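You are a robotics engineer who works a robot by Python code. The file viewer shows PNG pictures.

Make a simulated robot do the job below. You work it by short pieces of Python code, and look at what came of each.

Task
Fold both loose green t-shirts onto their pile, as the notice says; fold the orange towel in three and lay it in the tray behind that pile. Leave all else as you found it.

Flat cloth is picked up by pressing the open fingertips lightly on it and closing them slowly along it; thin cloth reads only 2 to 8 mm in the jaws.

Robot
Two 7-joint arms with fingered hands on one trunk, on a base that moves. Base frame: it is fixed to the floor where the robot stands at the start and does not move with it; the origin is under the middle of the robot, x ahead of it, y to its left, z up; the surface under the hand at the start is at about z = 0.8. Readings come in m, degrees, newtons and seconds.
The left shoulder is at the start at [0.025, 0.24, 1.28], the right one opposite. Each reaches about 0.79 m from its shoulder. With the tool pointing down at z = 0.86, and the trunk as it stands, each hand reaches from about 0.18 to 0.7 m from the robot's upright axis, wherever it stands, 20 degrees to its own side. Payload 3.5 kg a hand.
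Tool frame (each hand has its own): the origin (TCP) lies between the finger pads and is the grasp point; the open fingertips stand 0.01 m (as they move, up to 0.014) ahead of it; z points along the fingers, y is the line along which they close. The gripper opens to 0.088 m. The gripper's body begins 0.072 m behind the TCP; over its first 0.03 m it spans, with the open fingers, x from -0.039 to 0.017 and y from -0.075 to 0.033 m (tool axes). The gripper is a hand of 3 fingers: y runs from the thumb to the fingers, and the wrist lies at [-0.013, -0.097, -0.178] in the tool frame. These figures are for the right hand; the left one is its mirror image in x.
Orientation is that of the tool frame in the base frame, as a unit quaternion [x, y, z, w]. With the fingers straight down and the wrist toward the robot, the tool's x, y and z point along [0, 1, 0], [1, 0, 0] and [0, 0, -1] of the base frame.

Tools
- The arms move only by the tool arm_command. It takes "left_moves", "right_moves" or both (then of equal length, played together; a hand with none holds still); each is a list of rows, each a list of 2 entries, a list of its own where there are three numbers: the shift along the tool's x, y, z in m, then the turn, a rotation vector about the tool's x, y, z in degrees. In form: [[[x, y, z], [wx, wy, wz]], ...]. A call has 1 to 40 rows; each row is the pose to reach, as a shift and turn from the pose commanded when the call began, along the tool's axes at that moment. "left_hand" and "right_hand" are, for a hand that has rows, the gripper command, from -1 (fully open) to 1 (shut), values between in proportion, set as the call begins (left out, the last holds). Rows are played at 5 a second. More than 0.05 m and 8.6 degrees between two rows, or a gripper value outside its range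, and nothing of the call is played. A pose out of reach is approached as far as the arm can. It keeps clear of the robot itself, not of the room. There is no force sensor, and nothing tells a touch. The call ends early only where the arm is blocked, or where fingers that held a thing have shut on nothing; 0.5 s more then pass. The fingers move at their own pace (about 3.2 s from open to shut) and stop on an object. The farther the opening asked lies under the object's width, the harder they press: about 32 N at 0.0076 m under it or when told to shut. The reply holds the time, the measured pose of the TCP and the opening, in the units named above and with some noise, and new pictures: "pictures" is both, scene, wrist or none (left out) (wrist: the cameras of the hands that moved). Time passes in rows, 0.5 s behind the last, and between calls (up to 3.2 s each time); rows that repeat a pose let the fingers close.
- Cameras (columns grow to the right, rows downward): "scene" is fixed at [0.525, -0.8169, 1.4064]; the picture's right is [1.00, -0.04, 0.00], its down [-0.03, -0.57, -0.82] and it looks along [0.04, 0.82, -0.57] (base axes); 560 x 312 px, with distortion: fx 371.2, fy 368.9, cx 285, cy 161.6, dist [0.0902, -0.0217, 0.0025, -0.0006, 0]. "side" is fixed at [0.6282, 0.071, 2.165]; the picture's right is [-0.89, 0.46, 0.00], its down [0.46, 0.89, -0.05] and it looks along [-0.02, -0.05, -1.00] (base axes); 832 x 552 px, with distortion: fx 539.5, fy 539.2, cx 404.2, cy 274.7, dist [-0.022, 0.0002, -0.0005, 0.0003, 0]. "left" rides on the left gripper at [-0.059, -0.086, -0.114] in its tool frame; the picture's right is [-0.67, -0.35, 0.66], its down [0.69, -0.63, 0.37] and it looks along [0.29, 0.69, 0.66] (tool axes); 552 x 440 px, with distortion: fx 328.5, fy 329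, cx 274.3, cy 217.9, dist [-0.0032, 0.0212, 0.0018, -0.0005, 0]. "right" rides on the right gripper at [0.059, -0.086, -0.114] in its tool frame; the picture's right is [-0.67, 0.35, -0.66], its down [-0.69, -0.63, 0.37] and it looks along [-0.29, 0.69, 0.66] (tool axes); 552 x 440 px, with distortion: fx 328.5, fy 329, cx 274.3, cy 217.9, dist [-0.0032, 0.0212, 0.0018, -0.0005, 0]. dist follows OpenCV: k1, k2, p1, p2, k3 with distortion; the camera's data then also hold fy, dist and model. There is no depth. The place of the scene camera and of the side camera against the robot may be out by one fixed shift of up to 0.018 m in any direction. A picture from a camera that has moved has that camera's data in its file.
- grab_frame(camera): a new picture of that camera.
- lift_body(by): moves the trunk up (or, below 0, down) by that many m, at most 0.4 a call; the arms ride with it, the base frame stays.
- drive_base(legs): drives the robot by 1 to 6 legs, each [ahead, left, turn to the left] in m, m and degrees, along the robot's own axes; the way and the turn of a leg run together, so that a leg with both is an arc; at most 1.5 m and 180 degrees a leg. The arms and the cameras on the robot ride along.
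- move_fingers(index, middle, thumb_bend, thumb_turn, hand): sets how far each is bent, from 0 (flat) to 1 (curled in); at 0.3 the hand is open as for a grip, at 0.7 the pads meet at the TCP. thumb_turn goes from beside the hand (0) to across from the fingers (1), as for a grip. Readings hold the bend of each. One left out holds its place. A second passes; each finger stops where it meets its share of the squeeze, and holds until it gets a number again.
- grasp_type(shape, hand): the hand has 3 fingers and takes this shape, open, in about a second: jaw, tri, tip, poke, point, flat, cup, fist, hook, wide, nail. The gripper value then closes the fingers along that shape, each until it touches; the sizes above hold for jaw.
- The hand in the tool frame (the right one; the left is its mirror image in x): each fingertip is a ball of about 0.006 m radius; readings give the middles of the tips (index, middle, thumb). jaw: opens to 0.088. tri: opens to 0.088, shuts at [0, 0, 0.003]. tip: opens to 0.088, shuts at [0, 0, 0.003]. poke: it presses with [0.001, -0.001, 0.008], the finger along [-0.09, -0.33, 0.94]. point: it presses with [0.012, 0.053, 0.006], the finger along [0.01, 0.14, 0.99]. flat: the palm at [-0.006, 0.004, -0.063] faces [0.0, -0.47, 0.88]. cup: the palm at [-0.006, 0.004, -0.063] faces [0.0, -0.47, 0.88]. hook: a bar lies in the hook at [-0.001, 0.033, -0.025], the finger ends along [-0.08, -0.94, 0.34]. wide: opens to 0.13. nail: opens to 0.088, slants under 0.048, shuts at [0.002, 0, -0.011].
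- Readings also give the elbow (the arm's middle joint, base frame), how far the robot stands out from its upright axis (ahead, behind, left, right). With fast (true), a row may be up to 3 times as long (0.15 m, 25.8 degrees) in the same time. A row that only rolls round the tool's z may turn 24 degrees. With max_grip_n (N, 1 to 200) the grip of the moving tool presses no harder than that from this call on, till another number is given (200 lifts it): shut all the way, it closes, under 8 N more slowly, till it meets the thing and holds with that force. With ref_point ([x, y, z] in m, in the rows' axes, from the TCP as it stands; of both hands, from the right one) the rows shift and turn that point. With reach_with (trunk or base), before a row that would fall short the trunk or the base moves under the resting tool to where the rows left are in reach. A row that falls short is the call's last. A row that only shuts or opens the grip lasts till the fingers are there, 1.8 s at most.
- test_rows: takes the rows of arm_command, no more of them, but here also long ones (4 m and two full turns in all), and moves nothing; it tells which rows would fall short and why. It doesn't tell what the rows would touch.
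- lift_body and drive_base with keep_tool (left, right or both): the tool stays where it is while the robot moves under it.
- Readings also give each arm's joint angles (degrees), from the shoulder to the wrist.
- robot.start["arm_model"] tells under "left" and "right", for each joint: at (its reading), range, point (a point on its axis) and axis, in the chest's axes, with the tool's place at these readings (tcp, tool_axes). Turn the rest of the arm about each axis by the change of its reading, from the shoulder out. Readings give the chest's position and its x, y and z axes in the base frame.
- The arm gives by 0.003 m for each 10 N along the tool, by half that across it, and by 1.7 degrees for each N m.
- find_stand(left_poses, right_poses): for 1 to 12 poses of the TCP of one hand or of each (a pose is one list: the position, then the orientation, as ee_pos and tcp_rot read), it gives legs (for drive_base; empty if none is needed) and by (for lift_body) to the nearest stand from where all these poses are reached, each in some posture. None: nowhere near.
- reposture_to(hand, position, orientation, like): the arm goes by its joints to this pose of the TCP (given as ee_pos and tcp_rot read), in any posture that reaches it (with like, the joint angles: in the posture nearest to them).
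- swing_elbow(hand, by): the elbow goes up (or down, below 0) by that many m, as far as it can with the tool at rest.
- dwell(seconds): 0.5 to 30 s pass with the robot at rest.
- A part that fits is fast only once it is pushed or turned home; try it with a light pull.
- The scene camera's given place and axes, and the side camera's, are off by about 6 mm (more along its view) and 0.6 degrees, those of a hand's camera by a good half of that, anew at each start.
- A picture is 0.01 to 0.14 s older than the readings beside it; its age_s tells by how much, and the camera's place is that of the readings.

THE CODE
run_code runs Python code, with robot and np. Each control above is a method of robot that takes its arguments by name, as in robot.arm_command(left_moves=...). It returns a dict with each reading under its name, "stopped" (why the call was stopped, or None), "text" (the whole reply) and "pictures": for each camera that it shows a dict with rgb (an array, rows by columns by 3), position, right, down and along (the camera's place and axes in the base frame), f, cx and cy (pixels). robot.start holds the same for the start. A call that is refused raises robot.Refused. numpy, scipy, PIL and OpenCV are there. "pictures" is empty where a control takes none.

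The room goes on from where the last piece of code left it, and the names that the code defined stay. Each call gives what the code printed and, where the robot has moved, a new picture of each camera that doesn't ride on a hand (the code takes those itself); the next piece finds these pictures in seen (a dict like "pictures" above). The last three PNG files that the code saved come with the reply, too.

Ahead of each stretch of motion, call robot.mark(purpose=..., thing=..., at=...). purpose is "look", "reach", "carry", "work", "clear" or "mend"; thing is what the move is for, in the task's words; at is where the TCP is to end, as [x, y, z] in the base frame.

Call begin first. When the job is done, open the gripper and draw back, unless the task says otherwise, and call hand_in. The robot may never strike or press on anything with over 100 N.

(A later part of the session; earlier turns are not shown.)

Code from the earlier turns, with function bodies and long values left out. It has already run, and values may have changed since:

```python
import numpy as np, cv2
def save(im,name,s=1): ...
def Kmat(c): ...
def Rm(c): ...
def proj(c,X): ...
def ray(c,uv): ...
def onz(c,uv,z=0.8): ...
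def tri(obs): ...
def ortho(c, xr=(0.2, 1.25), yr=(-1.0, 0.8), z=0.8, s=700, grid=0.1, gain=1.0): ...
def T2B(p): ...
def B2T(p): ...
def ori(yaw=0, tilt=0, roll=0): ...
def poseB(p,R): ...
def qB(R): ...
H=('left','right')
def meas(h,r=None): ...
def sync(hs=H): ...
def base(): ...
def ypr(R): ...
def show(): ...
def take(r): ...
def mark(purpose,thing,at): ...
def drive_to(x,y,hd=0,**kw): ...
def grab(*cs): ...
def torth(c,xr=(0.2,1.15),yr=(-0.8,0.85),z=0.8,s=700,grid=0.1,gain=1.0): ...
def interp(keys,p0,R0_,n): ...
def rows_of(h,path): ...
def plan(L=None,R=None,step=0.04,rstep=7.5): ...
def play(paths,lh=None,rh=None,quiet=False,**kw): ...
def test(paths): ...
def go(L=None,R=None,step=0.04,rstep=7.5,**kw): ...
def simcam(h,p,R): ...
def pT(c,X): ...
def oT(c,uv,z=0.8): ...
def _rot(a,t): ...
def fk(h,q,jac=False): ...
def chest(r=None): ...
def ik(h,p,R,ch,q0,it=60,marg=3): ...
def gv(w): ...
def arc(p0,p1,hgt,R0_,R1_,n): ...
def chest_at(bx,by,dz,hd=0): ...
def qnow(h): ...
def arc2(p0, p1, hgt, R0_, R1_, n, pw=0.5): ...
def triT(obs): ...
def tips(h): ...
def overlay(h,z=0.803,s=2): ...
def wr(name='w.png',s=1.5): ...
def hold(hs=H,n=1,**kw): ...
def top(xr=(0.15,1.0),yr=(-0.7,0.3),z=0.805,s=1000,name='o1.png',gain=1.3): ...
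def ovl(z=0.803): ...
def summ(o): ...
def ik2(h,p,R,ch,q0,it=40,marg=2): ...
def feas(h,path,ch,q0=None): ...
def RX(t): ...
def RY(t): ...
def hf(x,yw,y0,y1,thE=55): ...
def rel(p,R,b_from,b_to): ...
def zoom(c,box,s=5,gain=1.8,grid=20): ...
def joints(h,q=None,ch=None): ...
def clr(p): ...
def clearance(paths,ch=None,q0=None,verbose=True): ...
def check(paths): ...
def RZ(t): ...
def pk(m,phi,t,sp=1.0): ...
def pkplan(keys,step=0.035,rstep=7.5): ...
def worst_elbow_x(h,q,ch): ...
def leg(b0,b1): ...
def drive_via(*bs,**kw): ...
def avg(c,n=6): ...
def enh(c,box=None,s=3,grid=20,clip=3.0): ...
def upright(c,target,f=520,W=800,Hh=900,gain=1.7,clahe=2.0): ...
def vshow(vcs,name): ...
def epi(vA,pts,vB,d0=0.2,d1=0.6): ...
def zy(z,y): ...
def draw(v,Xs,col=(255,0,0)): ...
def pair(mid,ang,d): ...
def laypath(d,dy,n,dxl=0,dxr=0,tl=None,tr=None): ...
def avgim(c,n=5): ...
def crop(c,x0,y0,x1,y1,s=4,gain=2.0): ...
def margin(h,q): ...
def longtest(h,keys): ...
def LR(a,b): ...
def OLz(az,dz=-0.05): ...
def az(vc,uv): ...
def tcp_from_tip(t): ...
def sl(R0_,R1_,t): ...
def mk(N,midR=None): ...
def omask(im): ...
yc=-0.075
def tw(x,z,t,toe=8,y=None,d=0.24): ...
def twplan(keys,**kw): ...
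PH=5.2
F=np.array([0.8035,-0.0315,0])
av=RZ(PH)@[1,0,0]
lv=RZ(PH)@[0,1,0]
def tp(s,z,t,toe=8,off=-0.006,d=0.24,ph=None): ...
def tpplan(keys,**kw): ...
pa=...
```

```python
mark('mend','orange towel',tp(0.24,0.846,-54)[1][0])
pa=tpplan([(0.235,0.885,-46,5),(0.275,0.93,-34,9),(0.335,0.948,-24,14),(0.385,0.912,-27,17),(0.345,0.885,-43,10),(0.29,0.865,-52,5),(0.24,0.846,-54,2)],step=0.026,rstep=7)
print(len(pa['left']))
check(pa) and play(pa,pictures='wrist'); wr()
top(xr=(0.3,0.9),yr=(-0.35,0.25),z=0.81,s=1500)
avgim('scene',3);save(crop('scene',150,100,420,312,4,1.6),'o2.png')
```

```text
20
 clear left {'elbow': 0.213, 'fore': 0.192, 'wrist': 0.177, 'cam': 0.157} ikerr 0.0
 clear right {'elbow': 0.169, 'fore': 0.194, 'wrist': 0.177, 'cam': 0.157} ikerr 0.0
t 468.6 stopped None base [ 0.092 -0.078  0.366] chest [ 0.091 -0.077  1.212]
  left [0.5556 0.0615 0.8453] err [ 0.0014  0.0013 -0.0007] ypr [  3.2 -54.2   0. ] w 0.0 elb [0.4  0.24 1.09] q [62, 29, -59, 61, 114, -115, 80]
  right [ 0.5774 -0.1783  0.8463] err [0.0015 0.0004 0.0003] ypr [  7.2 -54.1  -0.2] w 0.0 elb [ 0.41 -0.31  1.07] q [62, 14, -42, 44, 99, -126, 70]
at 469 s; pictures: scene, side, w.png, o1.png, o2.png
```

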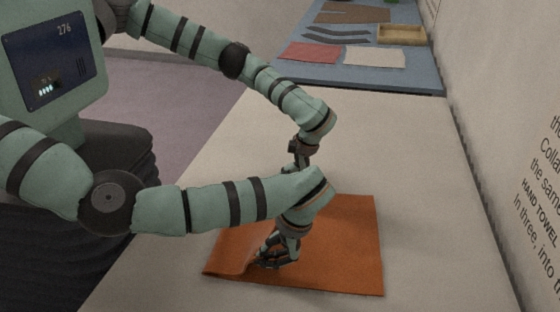

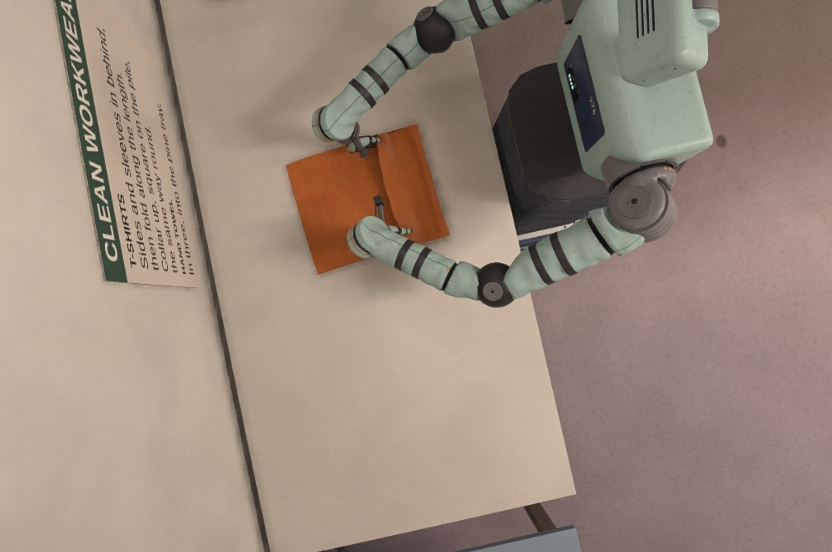

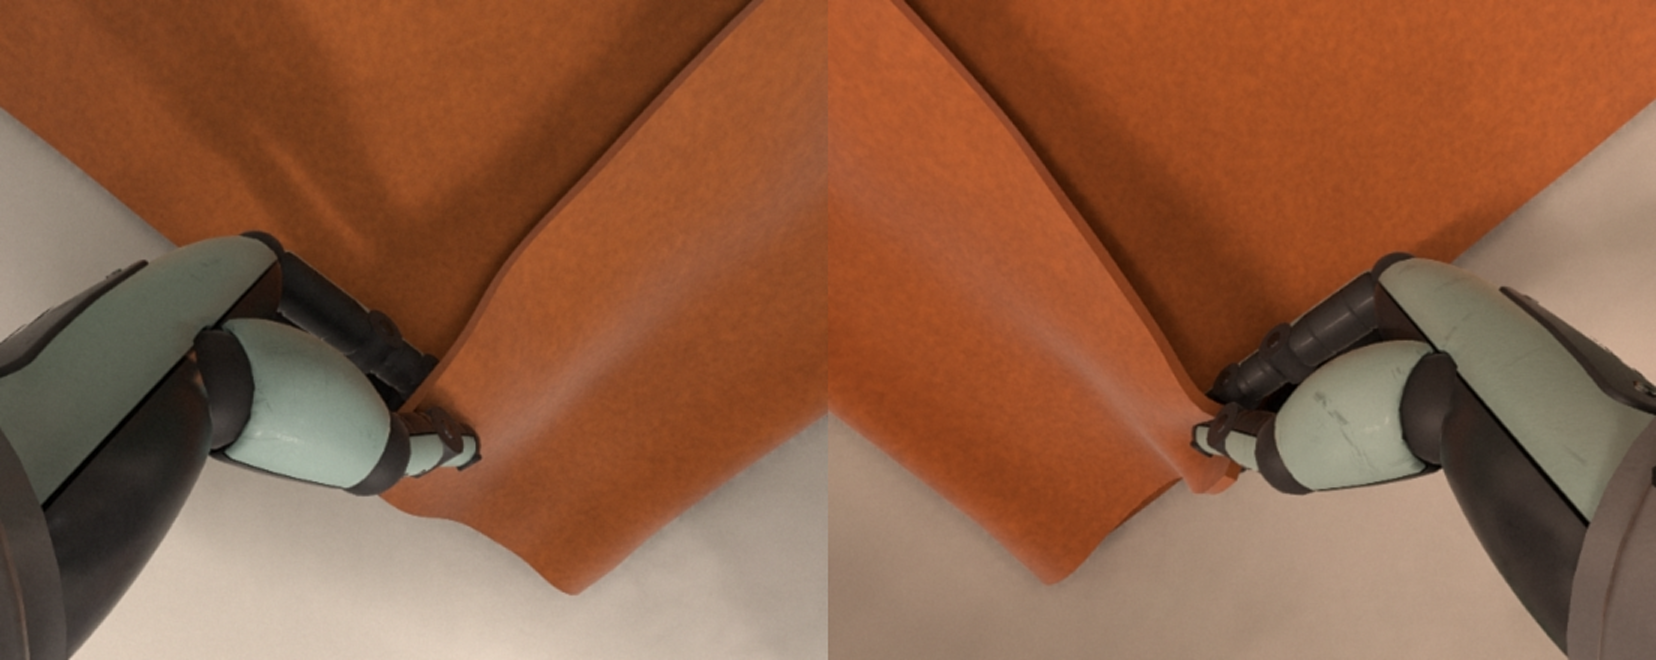

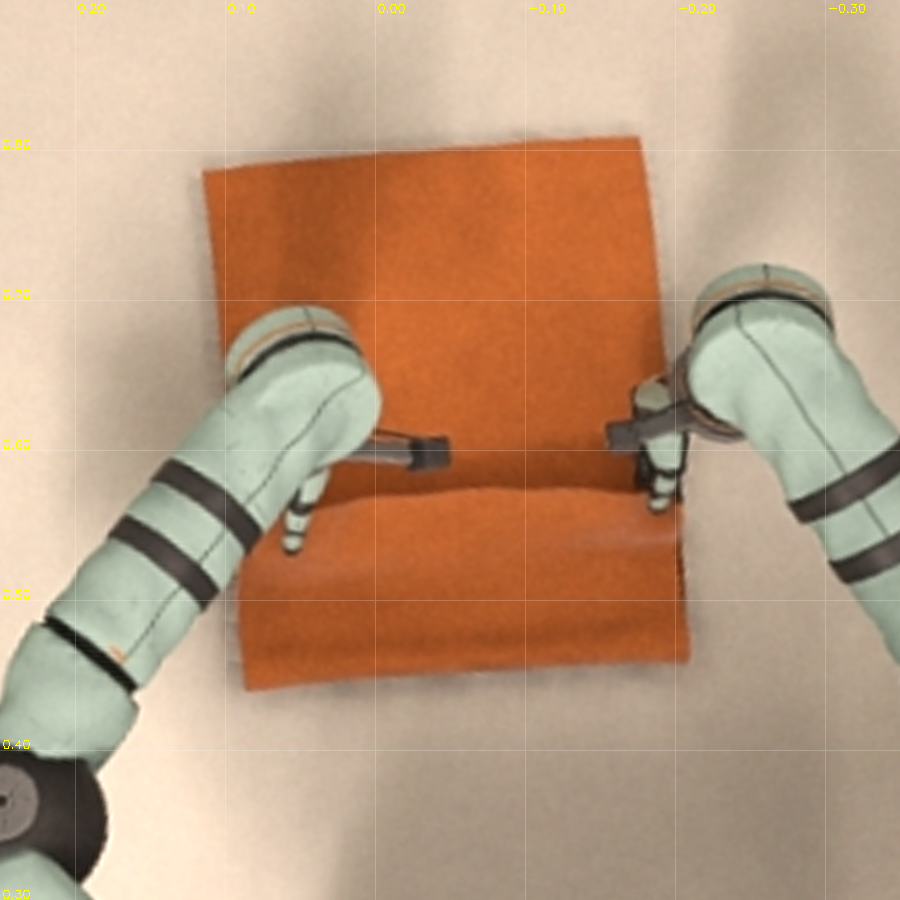

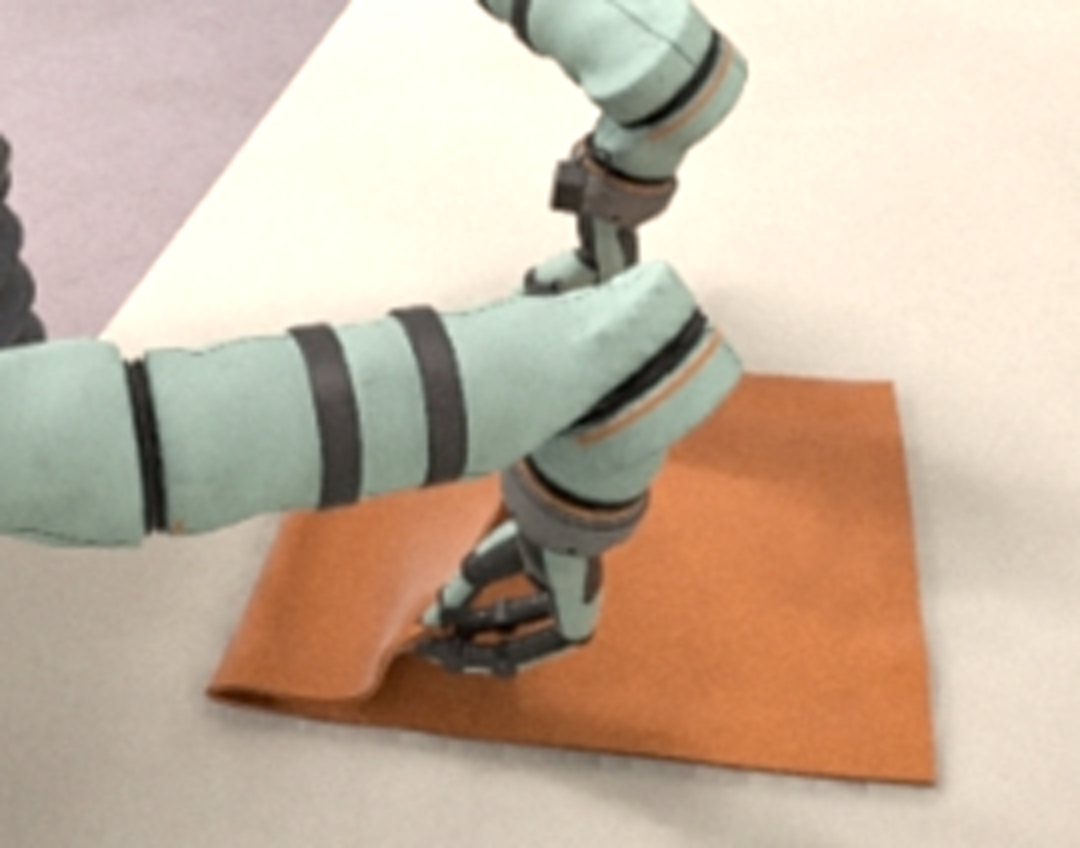

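```python
DF=0.248
def fp(s,z,t,toe=0,d=DF,off=0.0): return tp(s,z,t,toe,off,d)
for b in[(0.092,-0.078,0.4),(0.102,-0.04,0),(0.098,-0.06,5),(0.098,-0.08,5)]:
    ch=chest_at(b[0],b[1],-0.07,b[2]); s=''
    for toe in(0,10):
        for i,h in enumerate(H):
            path=[fp(0.12,0.9,0,toe)[i],fp(0.015,0.84,0,toe)[i],fp(0.015,0.809,0,toe)[i]]
            s+=' | %s%d '%(h[0],toe)+summ(feas(h,path,ch,q0=qnow(h)))
    print(b,s)
for b in[(0.098,-0.08,5),(0.04,-0.085,5),(0.0,-0.09,5)]:
    ch=chest_at(b[0],b[1],-0.07,b[2]); s=''
    for toe in(0,15):
        for i,h in enumerate(H):
            path=[fp(0.15,0.93,20,toe)[i],fp(0.25,0.88,35,toe)[i],fp(0.325,0.845,45,toe)[i],fp(0.355,0.86,40,toe)[i]]
            s+=' | %s%d '%(h[0],toe)+summ(feas(h,path,ch))
    print(b,s)
```

```text
(0.092, -0.078, 0.4)  | l0  88  36  22 | r0  78 x18 x34 | l10  88  36  21 | r10  77 x21 x40
(0.102, -0.04, 0)  | l0  89  40  30 | r0  83 x02 x16 | l10  90  41  31 | r10  82 x04 x20
(0.098, -0.06, 5)  | l0  83  13 x12 | r0  87  31  11 | l10  83  14 x14 | r10  86  29 x02
(0.098, -0.08, 5)  | l0  84  21 x09 | r0  85  26 x05 | l10  84  20 x11 | r10  85  24 x07
(0.098, -0.08, 5)  | l0 104 117 115 124 | r0 106 118 117 126 | l15 104 118 116 125 | r15 105 119 117 126
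(0.04, -0.085, 5)  | l0  90 107 108 118 | r0  91 108 110 119 | l15  90 107 109 119 | r15  90 108 110 120
(0.0, -0.09, 5)  | l0  78  99 102 112 | r0  79 100 104 114 | l15  78  99 103 113 | r15  78 100 104 114
at 469 s; pictures: none, as the robot has not moved
```

```python
for b in[(0.106,-0.055,3.5),(0.108,-0.06,3.0),(0.106,-0.04,2.5)]:
    ch=chest_at(b[0],b[1],-0.07,b[2]); s=''
    for t in(0,3):
        for i,h in enumerate(H):
            path=[fp(0.12,0.9,0)[i],fp(0.016,0.84,t)[i],fp(0.016,0.809,t)[i]]
            s+=' | %s t%d '%(h[0],t)+summ(feas(h,path,ch,q0=qnow(h)))
    print(b,s)
b0=base(); b=(0.106,-0.055,3.5)
for i,h in enumerate(H):
    keys=[fp(0.15,0.9,-20)[i],fp(0.05,0.86,3)[i],fp(0.016,0.809,3)[i],fp(0.1,0.89,15,5)[i],fp(0.25,0.87,38,12)[i],fp(0.325,0.845,45,15)[i],fp(0.355,0.86,35,15)[i],fp(0.335,0.88,6,15)[i],fp(0.335,0.81,6,15)[i]]
    longtest(h,[rel(p,R,b,b0) for p,R in keys])
```

```text
(0.106, -0.055, 3.5)  | l t0  87  35  19 | r t0  88  35  19 | l t3  87  40  29 | r t3  88  40  29
(0.108, -0.06, 3.0)  | l t0  89  39  27 | r t0  87  34  16 | l t3  89  43  34 | r t3  87  39  28
(0.106, -0.04, 2.5)  | l t0  87  36  22 | r t0  87  33  15 | l t3  87  41  31 | r t3  87  39  28
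left every row is in reach
left 
right every row is in reach
right
at 469 s; pictures: scene, side
```

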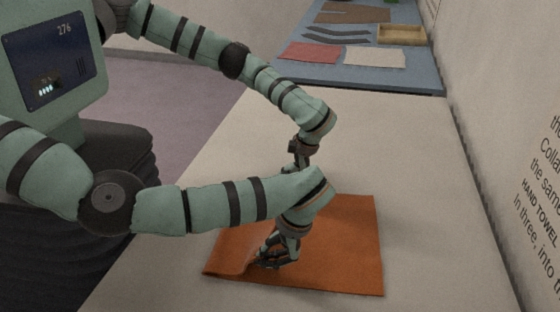

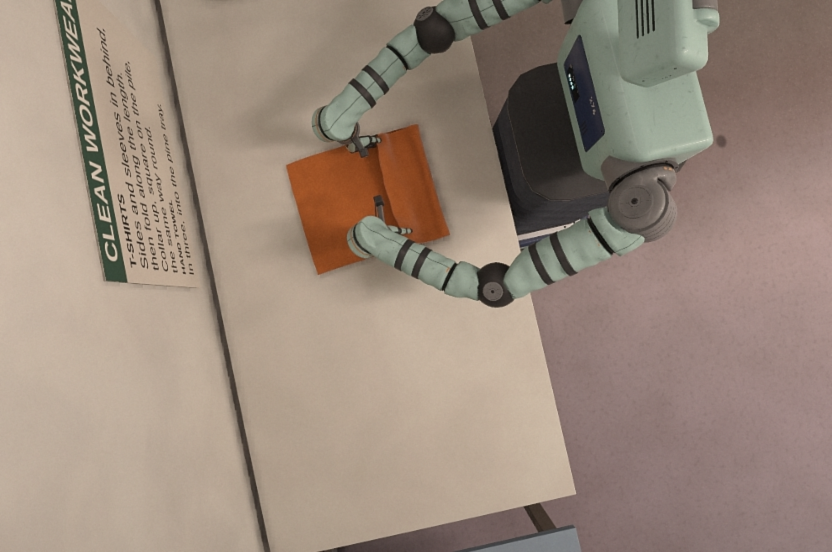

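```python
mark('work','orange towel',tp(0.225,0.836,-54)[1][0])
pa=tpplan([(0.225,0.836,-53,2)],step=0.01)
ok=check(pa) and play(pa,quiet=True)
if ok:
    hold(lh=gv(0.026),rh=gv(0.026),quiet=True)
    mark('reach','orange towel',fp(0.016,0.809,2)[1][0])
    pa=tpplan([(0.198,0.845,-43,2),(0.16,0.865,-26,1),(0.10,0.87,-6,0,0.0,DF)],step=[0.014,0.025,0.03],rstep=7)
    ok=check(pa) and play(pa,lh=gv(0.036),rh=gv(0.036))
if ok:
    r=drive_to(0.106,-0.055,3.5); print(r['stopped']); show()
    pa=tpplan([(0.018,0.838,2,0,0.0,DF)],step=0.03)
    check(pa) and play(pa,pictures='wrist'); ovl(0.803)
top(xr=(0.3,0.9),yr=(-0.35,0.25),z=0.81,s=1500)
```

```text
clear left {'elbow': 0.236, 'fore': 0.191, 'wrist': 0.169, 'cam': 0.148} ikerr 0.0
 clear right {'elbow': 0.232, 'fore': 0.192, 'wrist': 0.169, 'cam': 0.148} ikerr 0.0
 clear left {'elbow': 0.228, 'fore': 0.197, 'wrist': 0.176, 'cam': 0.153} ikerr 0.0
 clear right {'elbow': 0.218, 'fore': 0.197, 'wrist': 0.176, 'cam': 0.153} ikerr 0.0
t 474.9 stopped None base [ 0.092 -0.078  0.366] chest [ 0.09  -0.077  1.211]
  left [0.6943 0.0829 0.8704] err [0.0016 0.     0.0004] ypr [ 5.1 -5.9 -0.3] w 0.0335 elb [0.39 0.27 1.09] q [59, 36, -55, 75, 61, -80, 78]
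  right [ 0.7144 -0.164   0.8709] err [-0.0008  0.      0.0009] ypr [ 5.5 -5.8  0.1] w 0.0357 elb [ 0.4  -0.36  1.07] q [59, 22, -46, 63, 56, -79, 62]
None
t 476.3 stopped None base [ 0.108 -0.055  3.266] chest [ 0.105 -0.052  1.211]
  left [0.6995 0.1397 0.8693] err [0. 0. 0.] ypr [ 8.2 -6.  -0.4] w 0.0335 elb [0.39 0.31 1.09] q [59, 36, -55, 75, 61, -80, 78]
  right [ 0.7334 -0.1055  0.8708] err [0. 0. 0.] ypr [ 8.6 -5.8 -0. ] w 0.0357 elb [ 0.43 -0.32  1.07] q [59, 22, -46, 63, 56, -79, 62]
 clear left {'elbow': 0.234, 'fore': 0.185, 'wrist': 0.161, 'cam': 0.123} ikerr 0.0
 clear right {'elbow': 0.223, 'fore': 0.183, 'wrist': 0.161, 'cam': 0.124} ikerr 0.0
t 478.4 stopped None base [ 0.108 -0.055  3.266] chest [ 0.104 -0.055  1.211]
  left [0.7732 0.0898 0.8385] err [-0.0011 -0.0006  0.0005] ypr [5.1 2.1 0.2] w 0.0335 elb [0.42 0.21 1.09] q [66, 18, -59, 43, 48, -57, 66]
  right [ 0.7973 -0.157   0.8383] err [ 0.0005 -0.0004  0.0003] ypr [5.2 2.1 0.2] w 0.0357 elb [ 0.44 -0.3   1.08] q [62, 20, -46, 42, 47, -54, 50]
at 478 s; pictures: scene, side, w.png, o1.png
```

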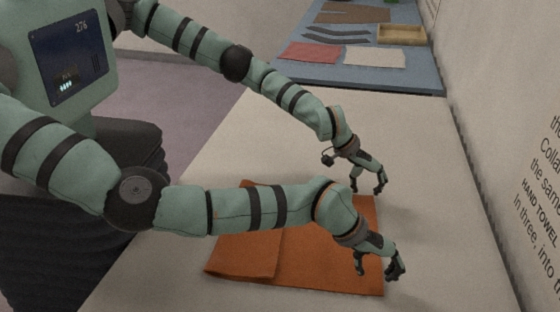

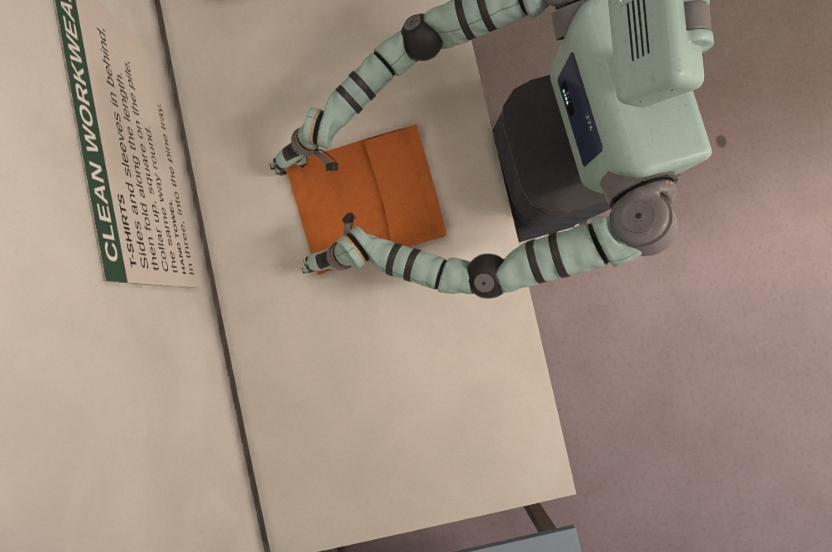

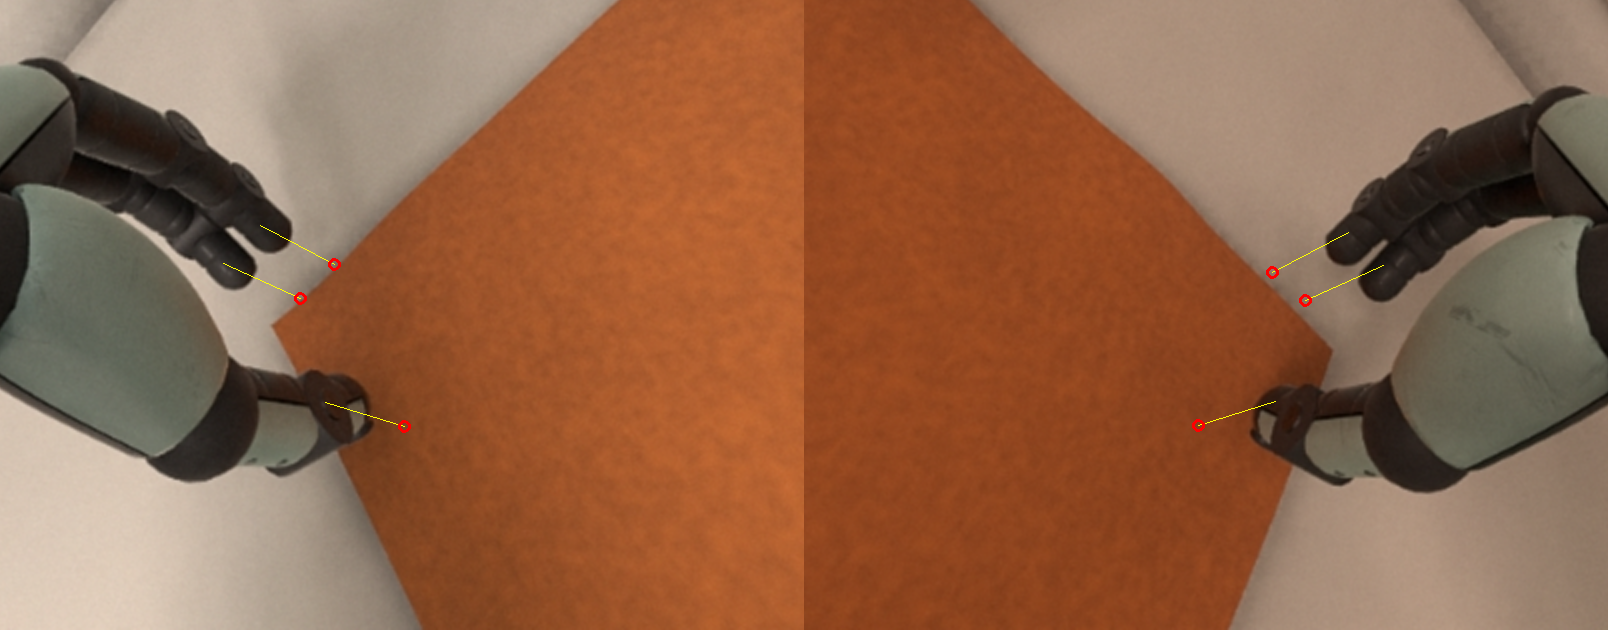

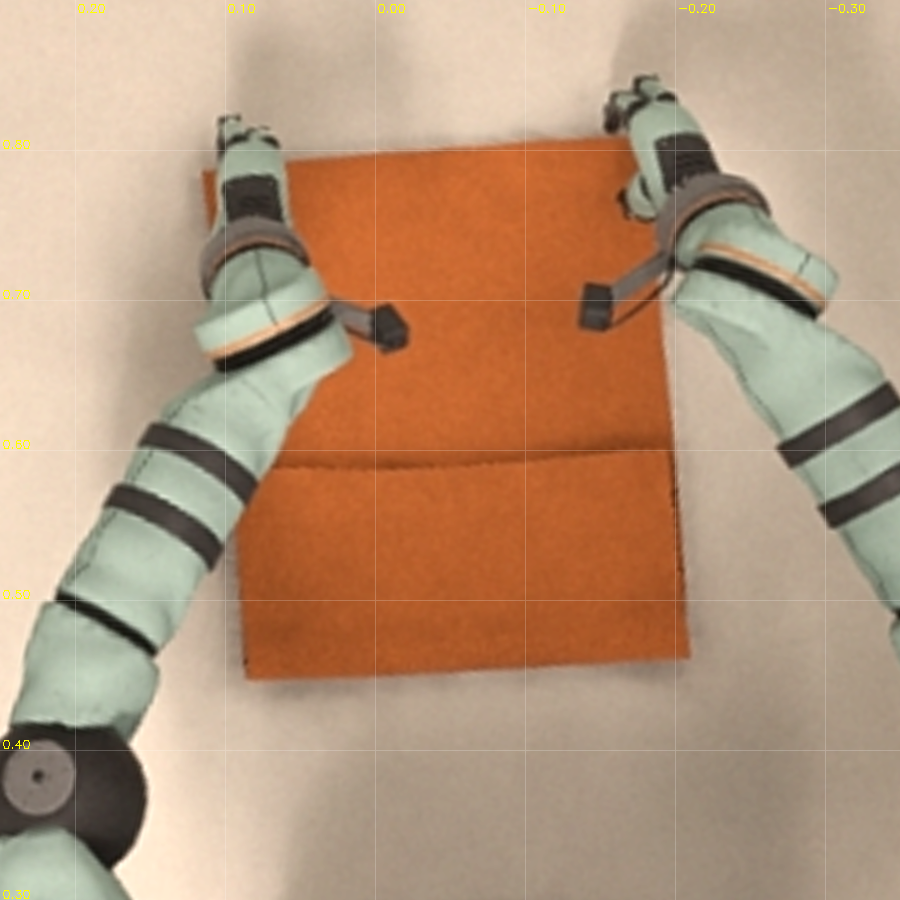

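```python
gl=fp(0.0125,0.8095,2)[0]; gr=fp(0.0145,0.8095,2)[1]
pa=plan(L=[(gl[0]+[0,0,0.009],gl[1]),gl],R=[(gr[0]+[0,0,0.009],gr[1]),gr],step=[0.011,0.0045])
ok=check(pa) and play(pa)
if ok:
    hold(lh=1,rh=1)
    mark('work','orange towel',fp(0.32,0.845,45,8)[1][0])
    pa=tpplan([(0.028,0.838,6,0,0.0,DF)],step=0.012)
    play(pa,pictures='wrist'); wr()
```

```text
clear left {'elbow': 0.241, 'fore': 0.164, 'wrist': 0.132, 'cam': 0.095} ikerr 0.0
 clear right {'elbow': 0.232, 'fore': 0.163, 'wrist': 0.132, 'cam': 0.095} ikerr 0.0
t 479.6 stopped None base [ 0.108 -0.055  3.266] chest [ 0.102 -0.055  1.212]
  left [0.779  0.0897 0.8126] err [-0.0008 -0.0012  0.0031] ypr [5.  2.  0.1] w 0.0338 elb [0.42 0.18 1.09] q [68, 11, -59, 27, 49, -47, 57]
  right [ 0.8004 -0.1564  0.8126] err [ 0.0001 -0.0001  0.0031] ypr [5.3 2.1 0.3] w 0.036 elb [ 0.44 -0.27  1.08] q [64, 14, -47, 28, 47, -45, 42]
t 482.1 stopped None base [ 0.108 -0.055  3.266] chest [ 0.102 -0.055  1.211]
  left [0.7786 0.0898 0.8125] err [-0.0012 -0.0011  0.003 ] ypr [5.  2.  0.1] w 0.0 elb [0.42 0.18 1.09] q [68, 11, -59, 27, 49, -47, 57]
  right [ 0.8007 -0.1559  0.8129] err [0.0004 0.0004 0.0034] ypr [5.2 2.2 0.3] w 0.0 elb [ 0.44 -0.27  1.08] q [64, 14, -47, 28, 47, -45, 42]
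t 483.2 stopped None base [ 0.108 -0.055  3.266] chest [ 0.104 -0.055  1.211]
  left [0.7638 0.0885 0.8386] err [-0.0006 -0.001   0.0006] ypr [5.1 6.3 0.2] w 0.0 elb [0.41 0.24 1.08] q [63, 22, -61, 53, 42, -58, 75]
  right [ 0.7867 -0.1584  0.8379] err [-0.0001 -0.0009 -0.0001] ypr [5.1 5.9 0. ] w 0.0 elb [ 0.43 -0.32  1.06] q [57, 23, -46, 52, 40, -56, 57]
at 483 s; pictures: scene, side, w.png
```

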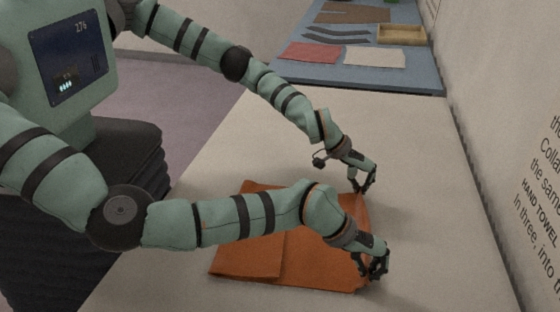

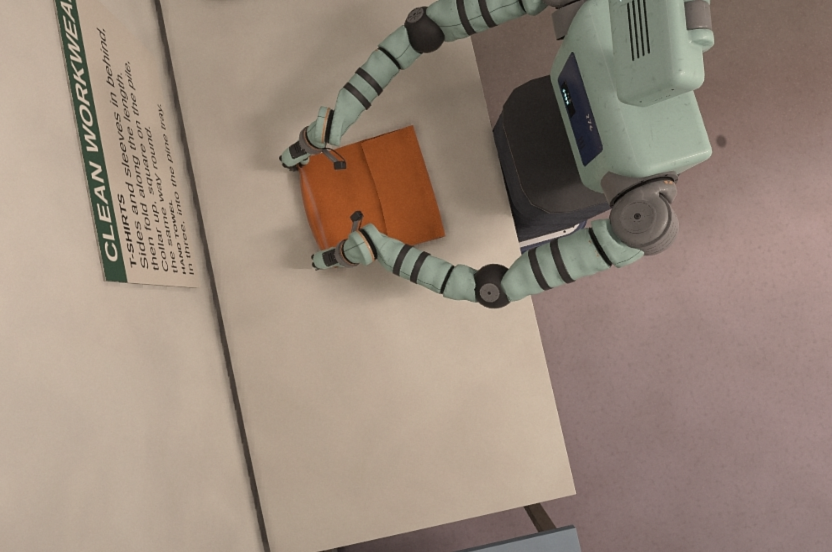

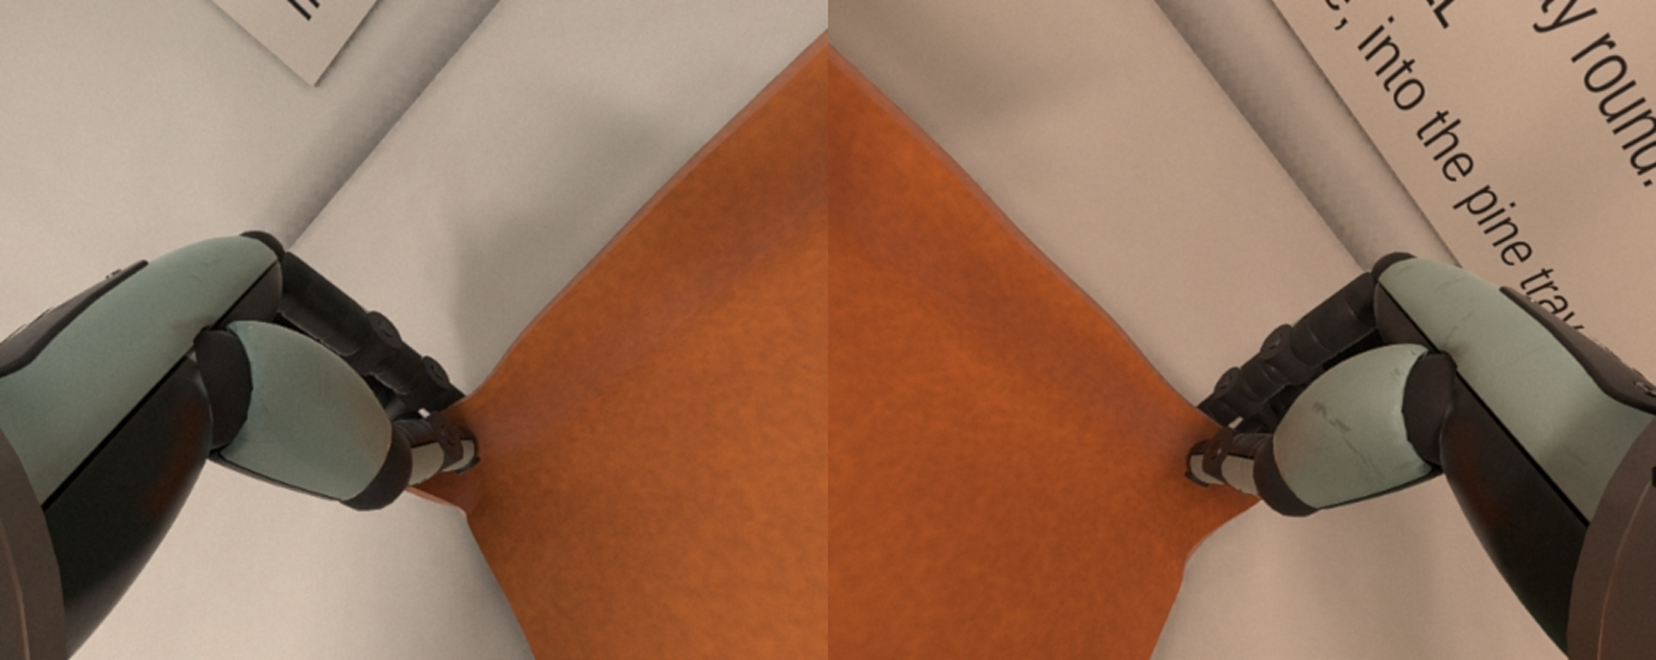

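```python
pa=tpplan([(0.085,0.885,17,2,0.0,DF),(0.165,0.905,32,5,0.0,DF),(0.24,0.882,42,8,0.0,DF),(0.298,0.856,47,10,0.0,DF)],step=0.024,rstep=6)
print(len(pa['left']))
check(pa) and play(pa,pictures='wrist'); wr()
top(xr=(0.3,0.8),yr=(-0.3,0.2),z=0.812,s=1800)
avgim('scene',3);save(crop('scene',150,130,360,312,5,1.6),'o2.png')
```

```text
15
 clear left {'elbow': 0.134, 'fore': 0.076, 'wrist': 0.054, 'cam': 0.046} ikerr 0.0
 clear right {'elbow': 0.122, 'fore': 0.073, 'wrist': 0.054, 'cam': 0.046} ikerr 0.0
t 487.3 stopped None base [ 0.108 -0.055  3.266] chest [ 0.101 -0.055  1.212]
  left [0.4938 0.064  0.8569] err [-0.0016 -0.001   0.0009] ypr [-4.7 47.1  0. ] w 0.0 elb [0.22 0.36 0.98] q [23, 41, -76, 117, -36, -85, 122]
  right [ 0.5185 -0.1832  0.8564] err [ 0.0005 -0.0012  0.0004] ypr [15.2 47.1  0.2] w 0.0 elb [ 0.16 -0.47  0.97] q [0, 41, -46, 118, -53, -47, 106]
at 487 s; pictures: scene, side, w.png, o1.png, o2.png
```

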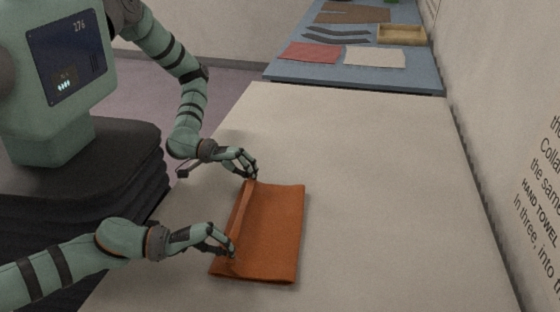

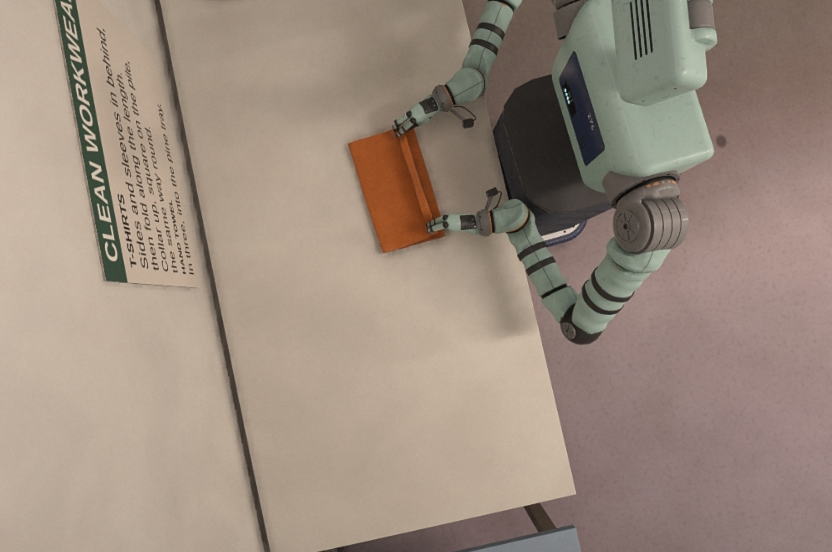

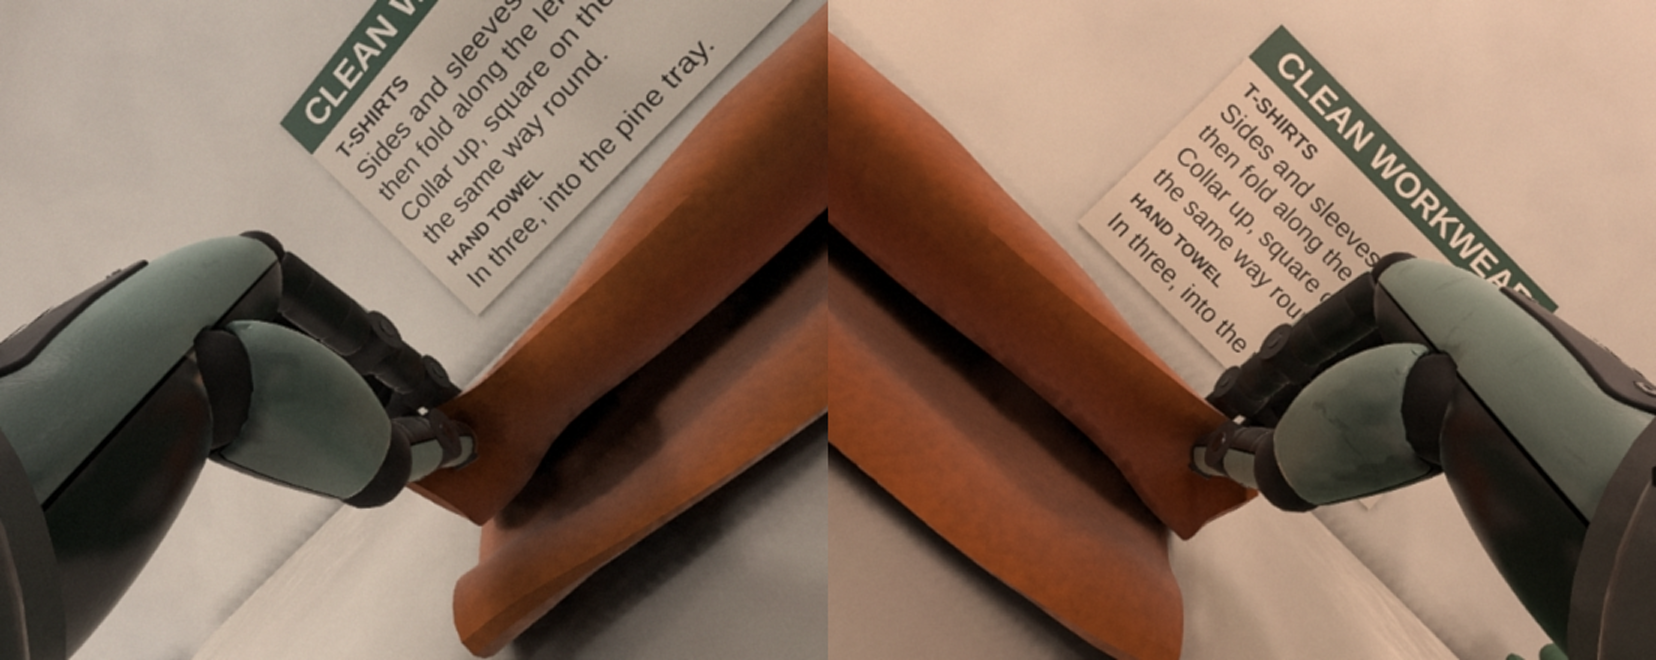

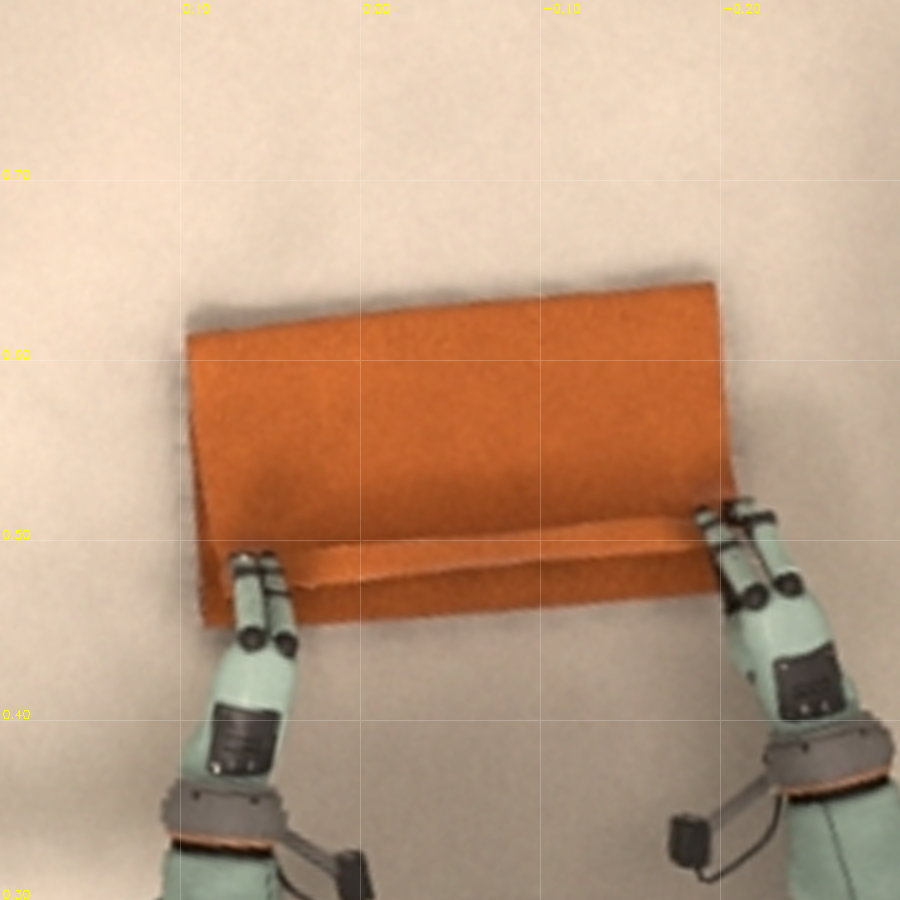

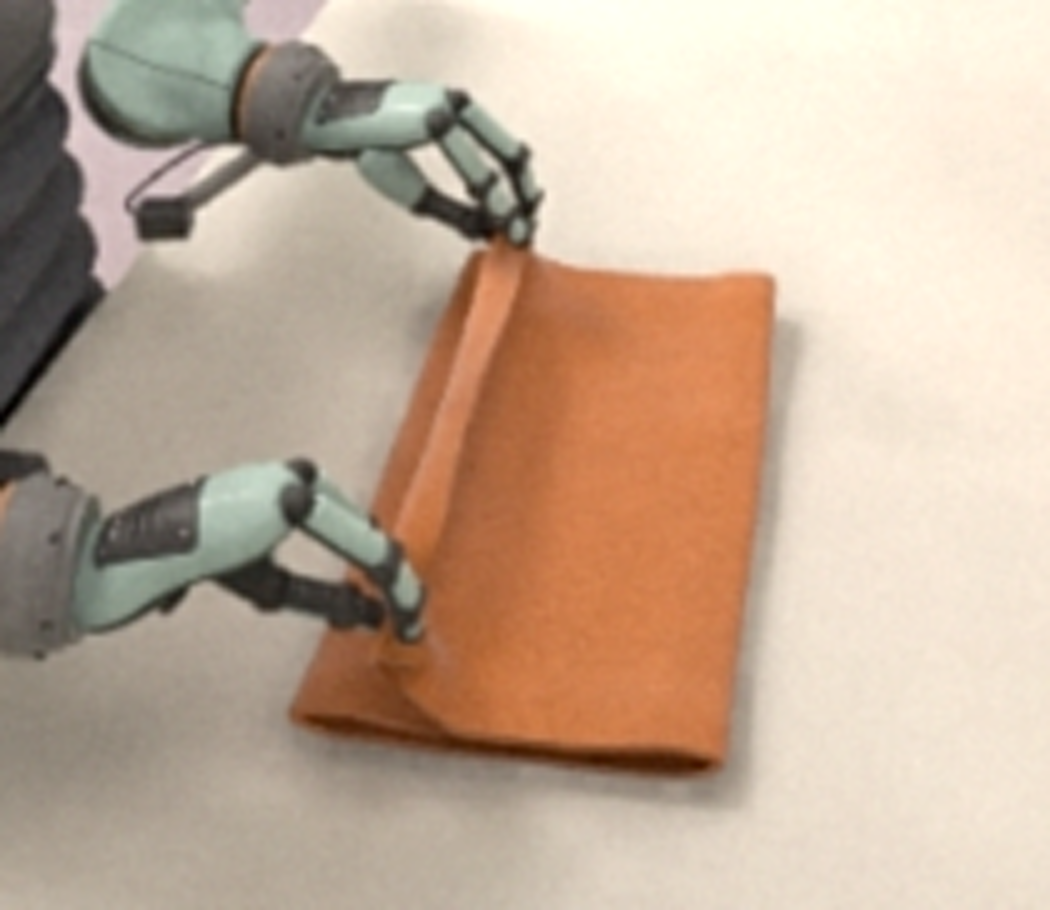

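```python
l=fp(0.308,0.843,47,10)[0]; r_=fp(0.313,0.843,47,10)[1]
pa=plan(L=[l],R=[r_],step=0.01)
ok=check(pa) and play(pa,quiet=True)
if ok:
    hold(lh=gv(0.032),rh=gv(0.032),quiet=True)
    mark('reach','orange towel',fp(0.33,0.81,6,10)[1][0])
    pa=tpplan([(0.345,0.853,42,12,0.0,DF),(0.362,0.868,26,14,0.0,0.24),(0.345,0.875,7,12,0.0,0.23)],step=0.016,rstep=7)
    check(pa) and play(pa,pictures='wrist',lh=gv(0.045),rh=gv(0.045)); ovl(0.806)
top(xr=(0.3,0.8),yr=(-0.3,0.2),z=0.812,s=1800)
avgim('scene',3);save(crop('scene',150,130,360,312,5,1.6),'o2.png')
```

```text
clear left {'elbow': 0.141, 'fore': 0.069, 'wrist': 0.041, 'cam': 0.033} ikerr 0.0
 clear right {'elbow': 0.158, 'fore': 0.066, 'wrist': 0.041, 'cam': 0.033} ikerr 0.0
 clear left {'elbow': 0.126, 'fore': 0.077, 'wrist': 0.05, 'cam': 0.04} ikerr 0.0
 clear right {'elbow': 0.138, 'fore': 0.075, 'wrist': 0.05, 'cam': 0.041} ikerr 0.0
t 492.7 stopped None base [ 0.108 -0.055  3.266] chest [ 0.102 -0.055  1.211]
  left [0.4493 0.0507 0.8751] err [-0.0002 -0.001   0.0001] ypr [-6.7  6.8  0.1] w 0.0443 elb [0.24 0.34 0.97] q [25, 36, -57, 134, 32, -108, 97]
  right [ 0.4709 -0.1787  0.8761] err [ 0.0006 -0.0014  0.0011] ypr [17.1  7.1  0.1] w 0.0437 elb [ 0.25 -0.48  0.99] q [15, 46, -44, 137, 33, -92, 80]
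at 493 s; pictures: scene, side, w.png, o1.png, o2.png
```

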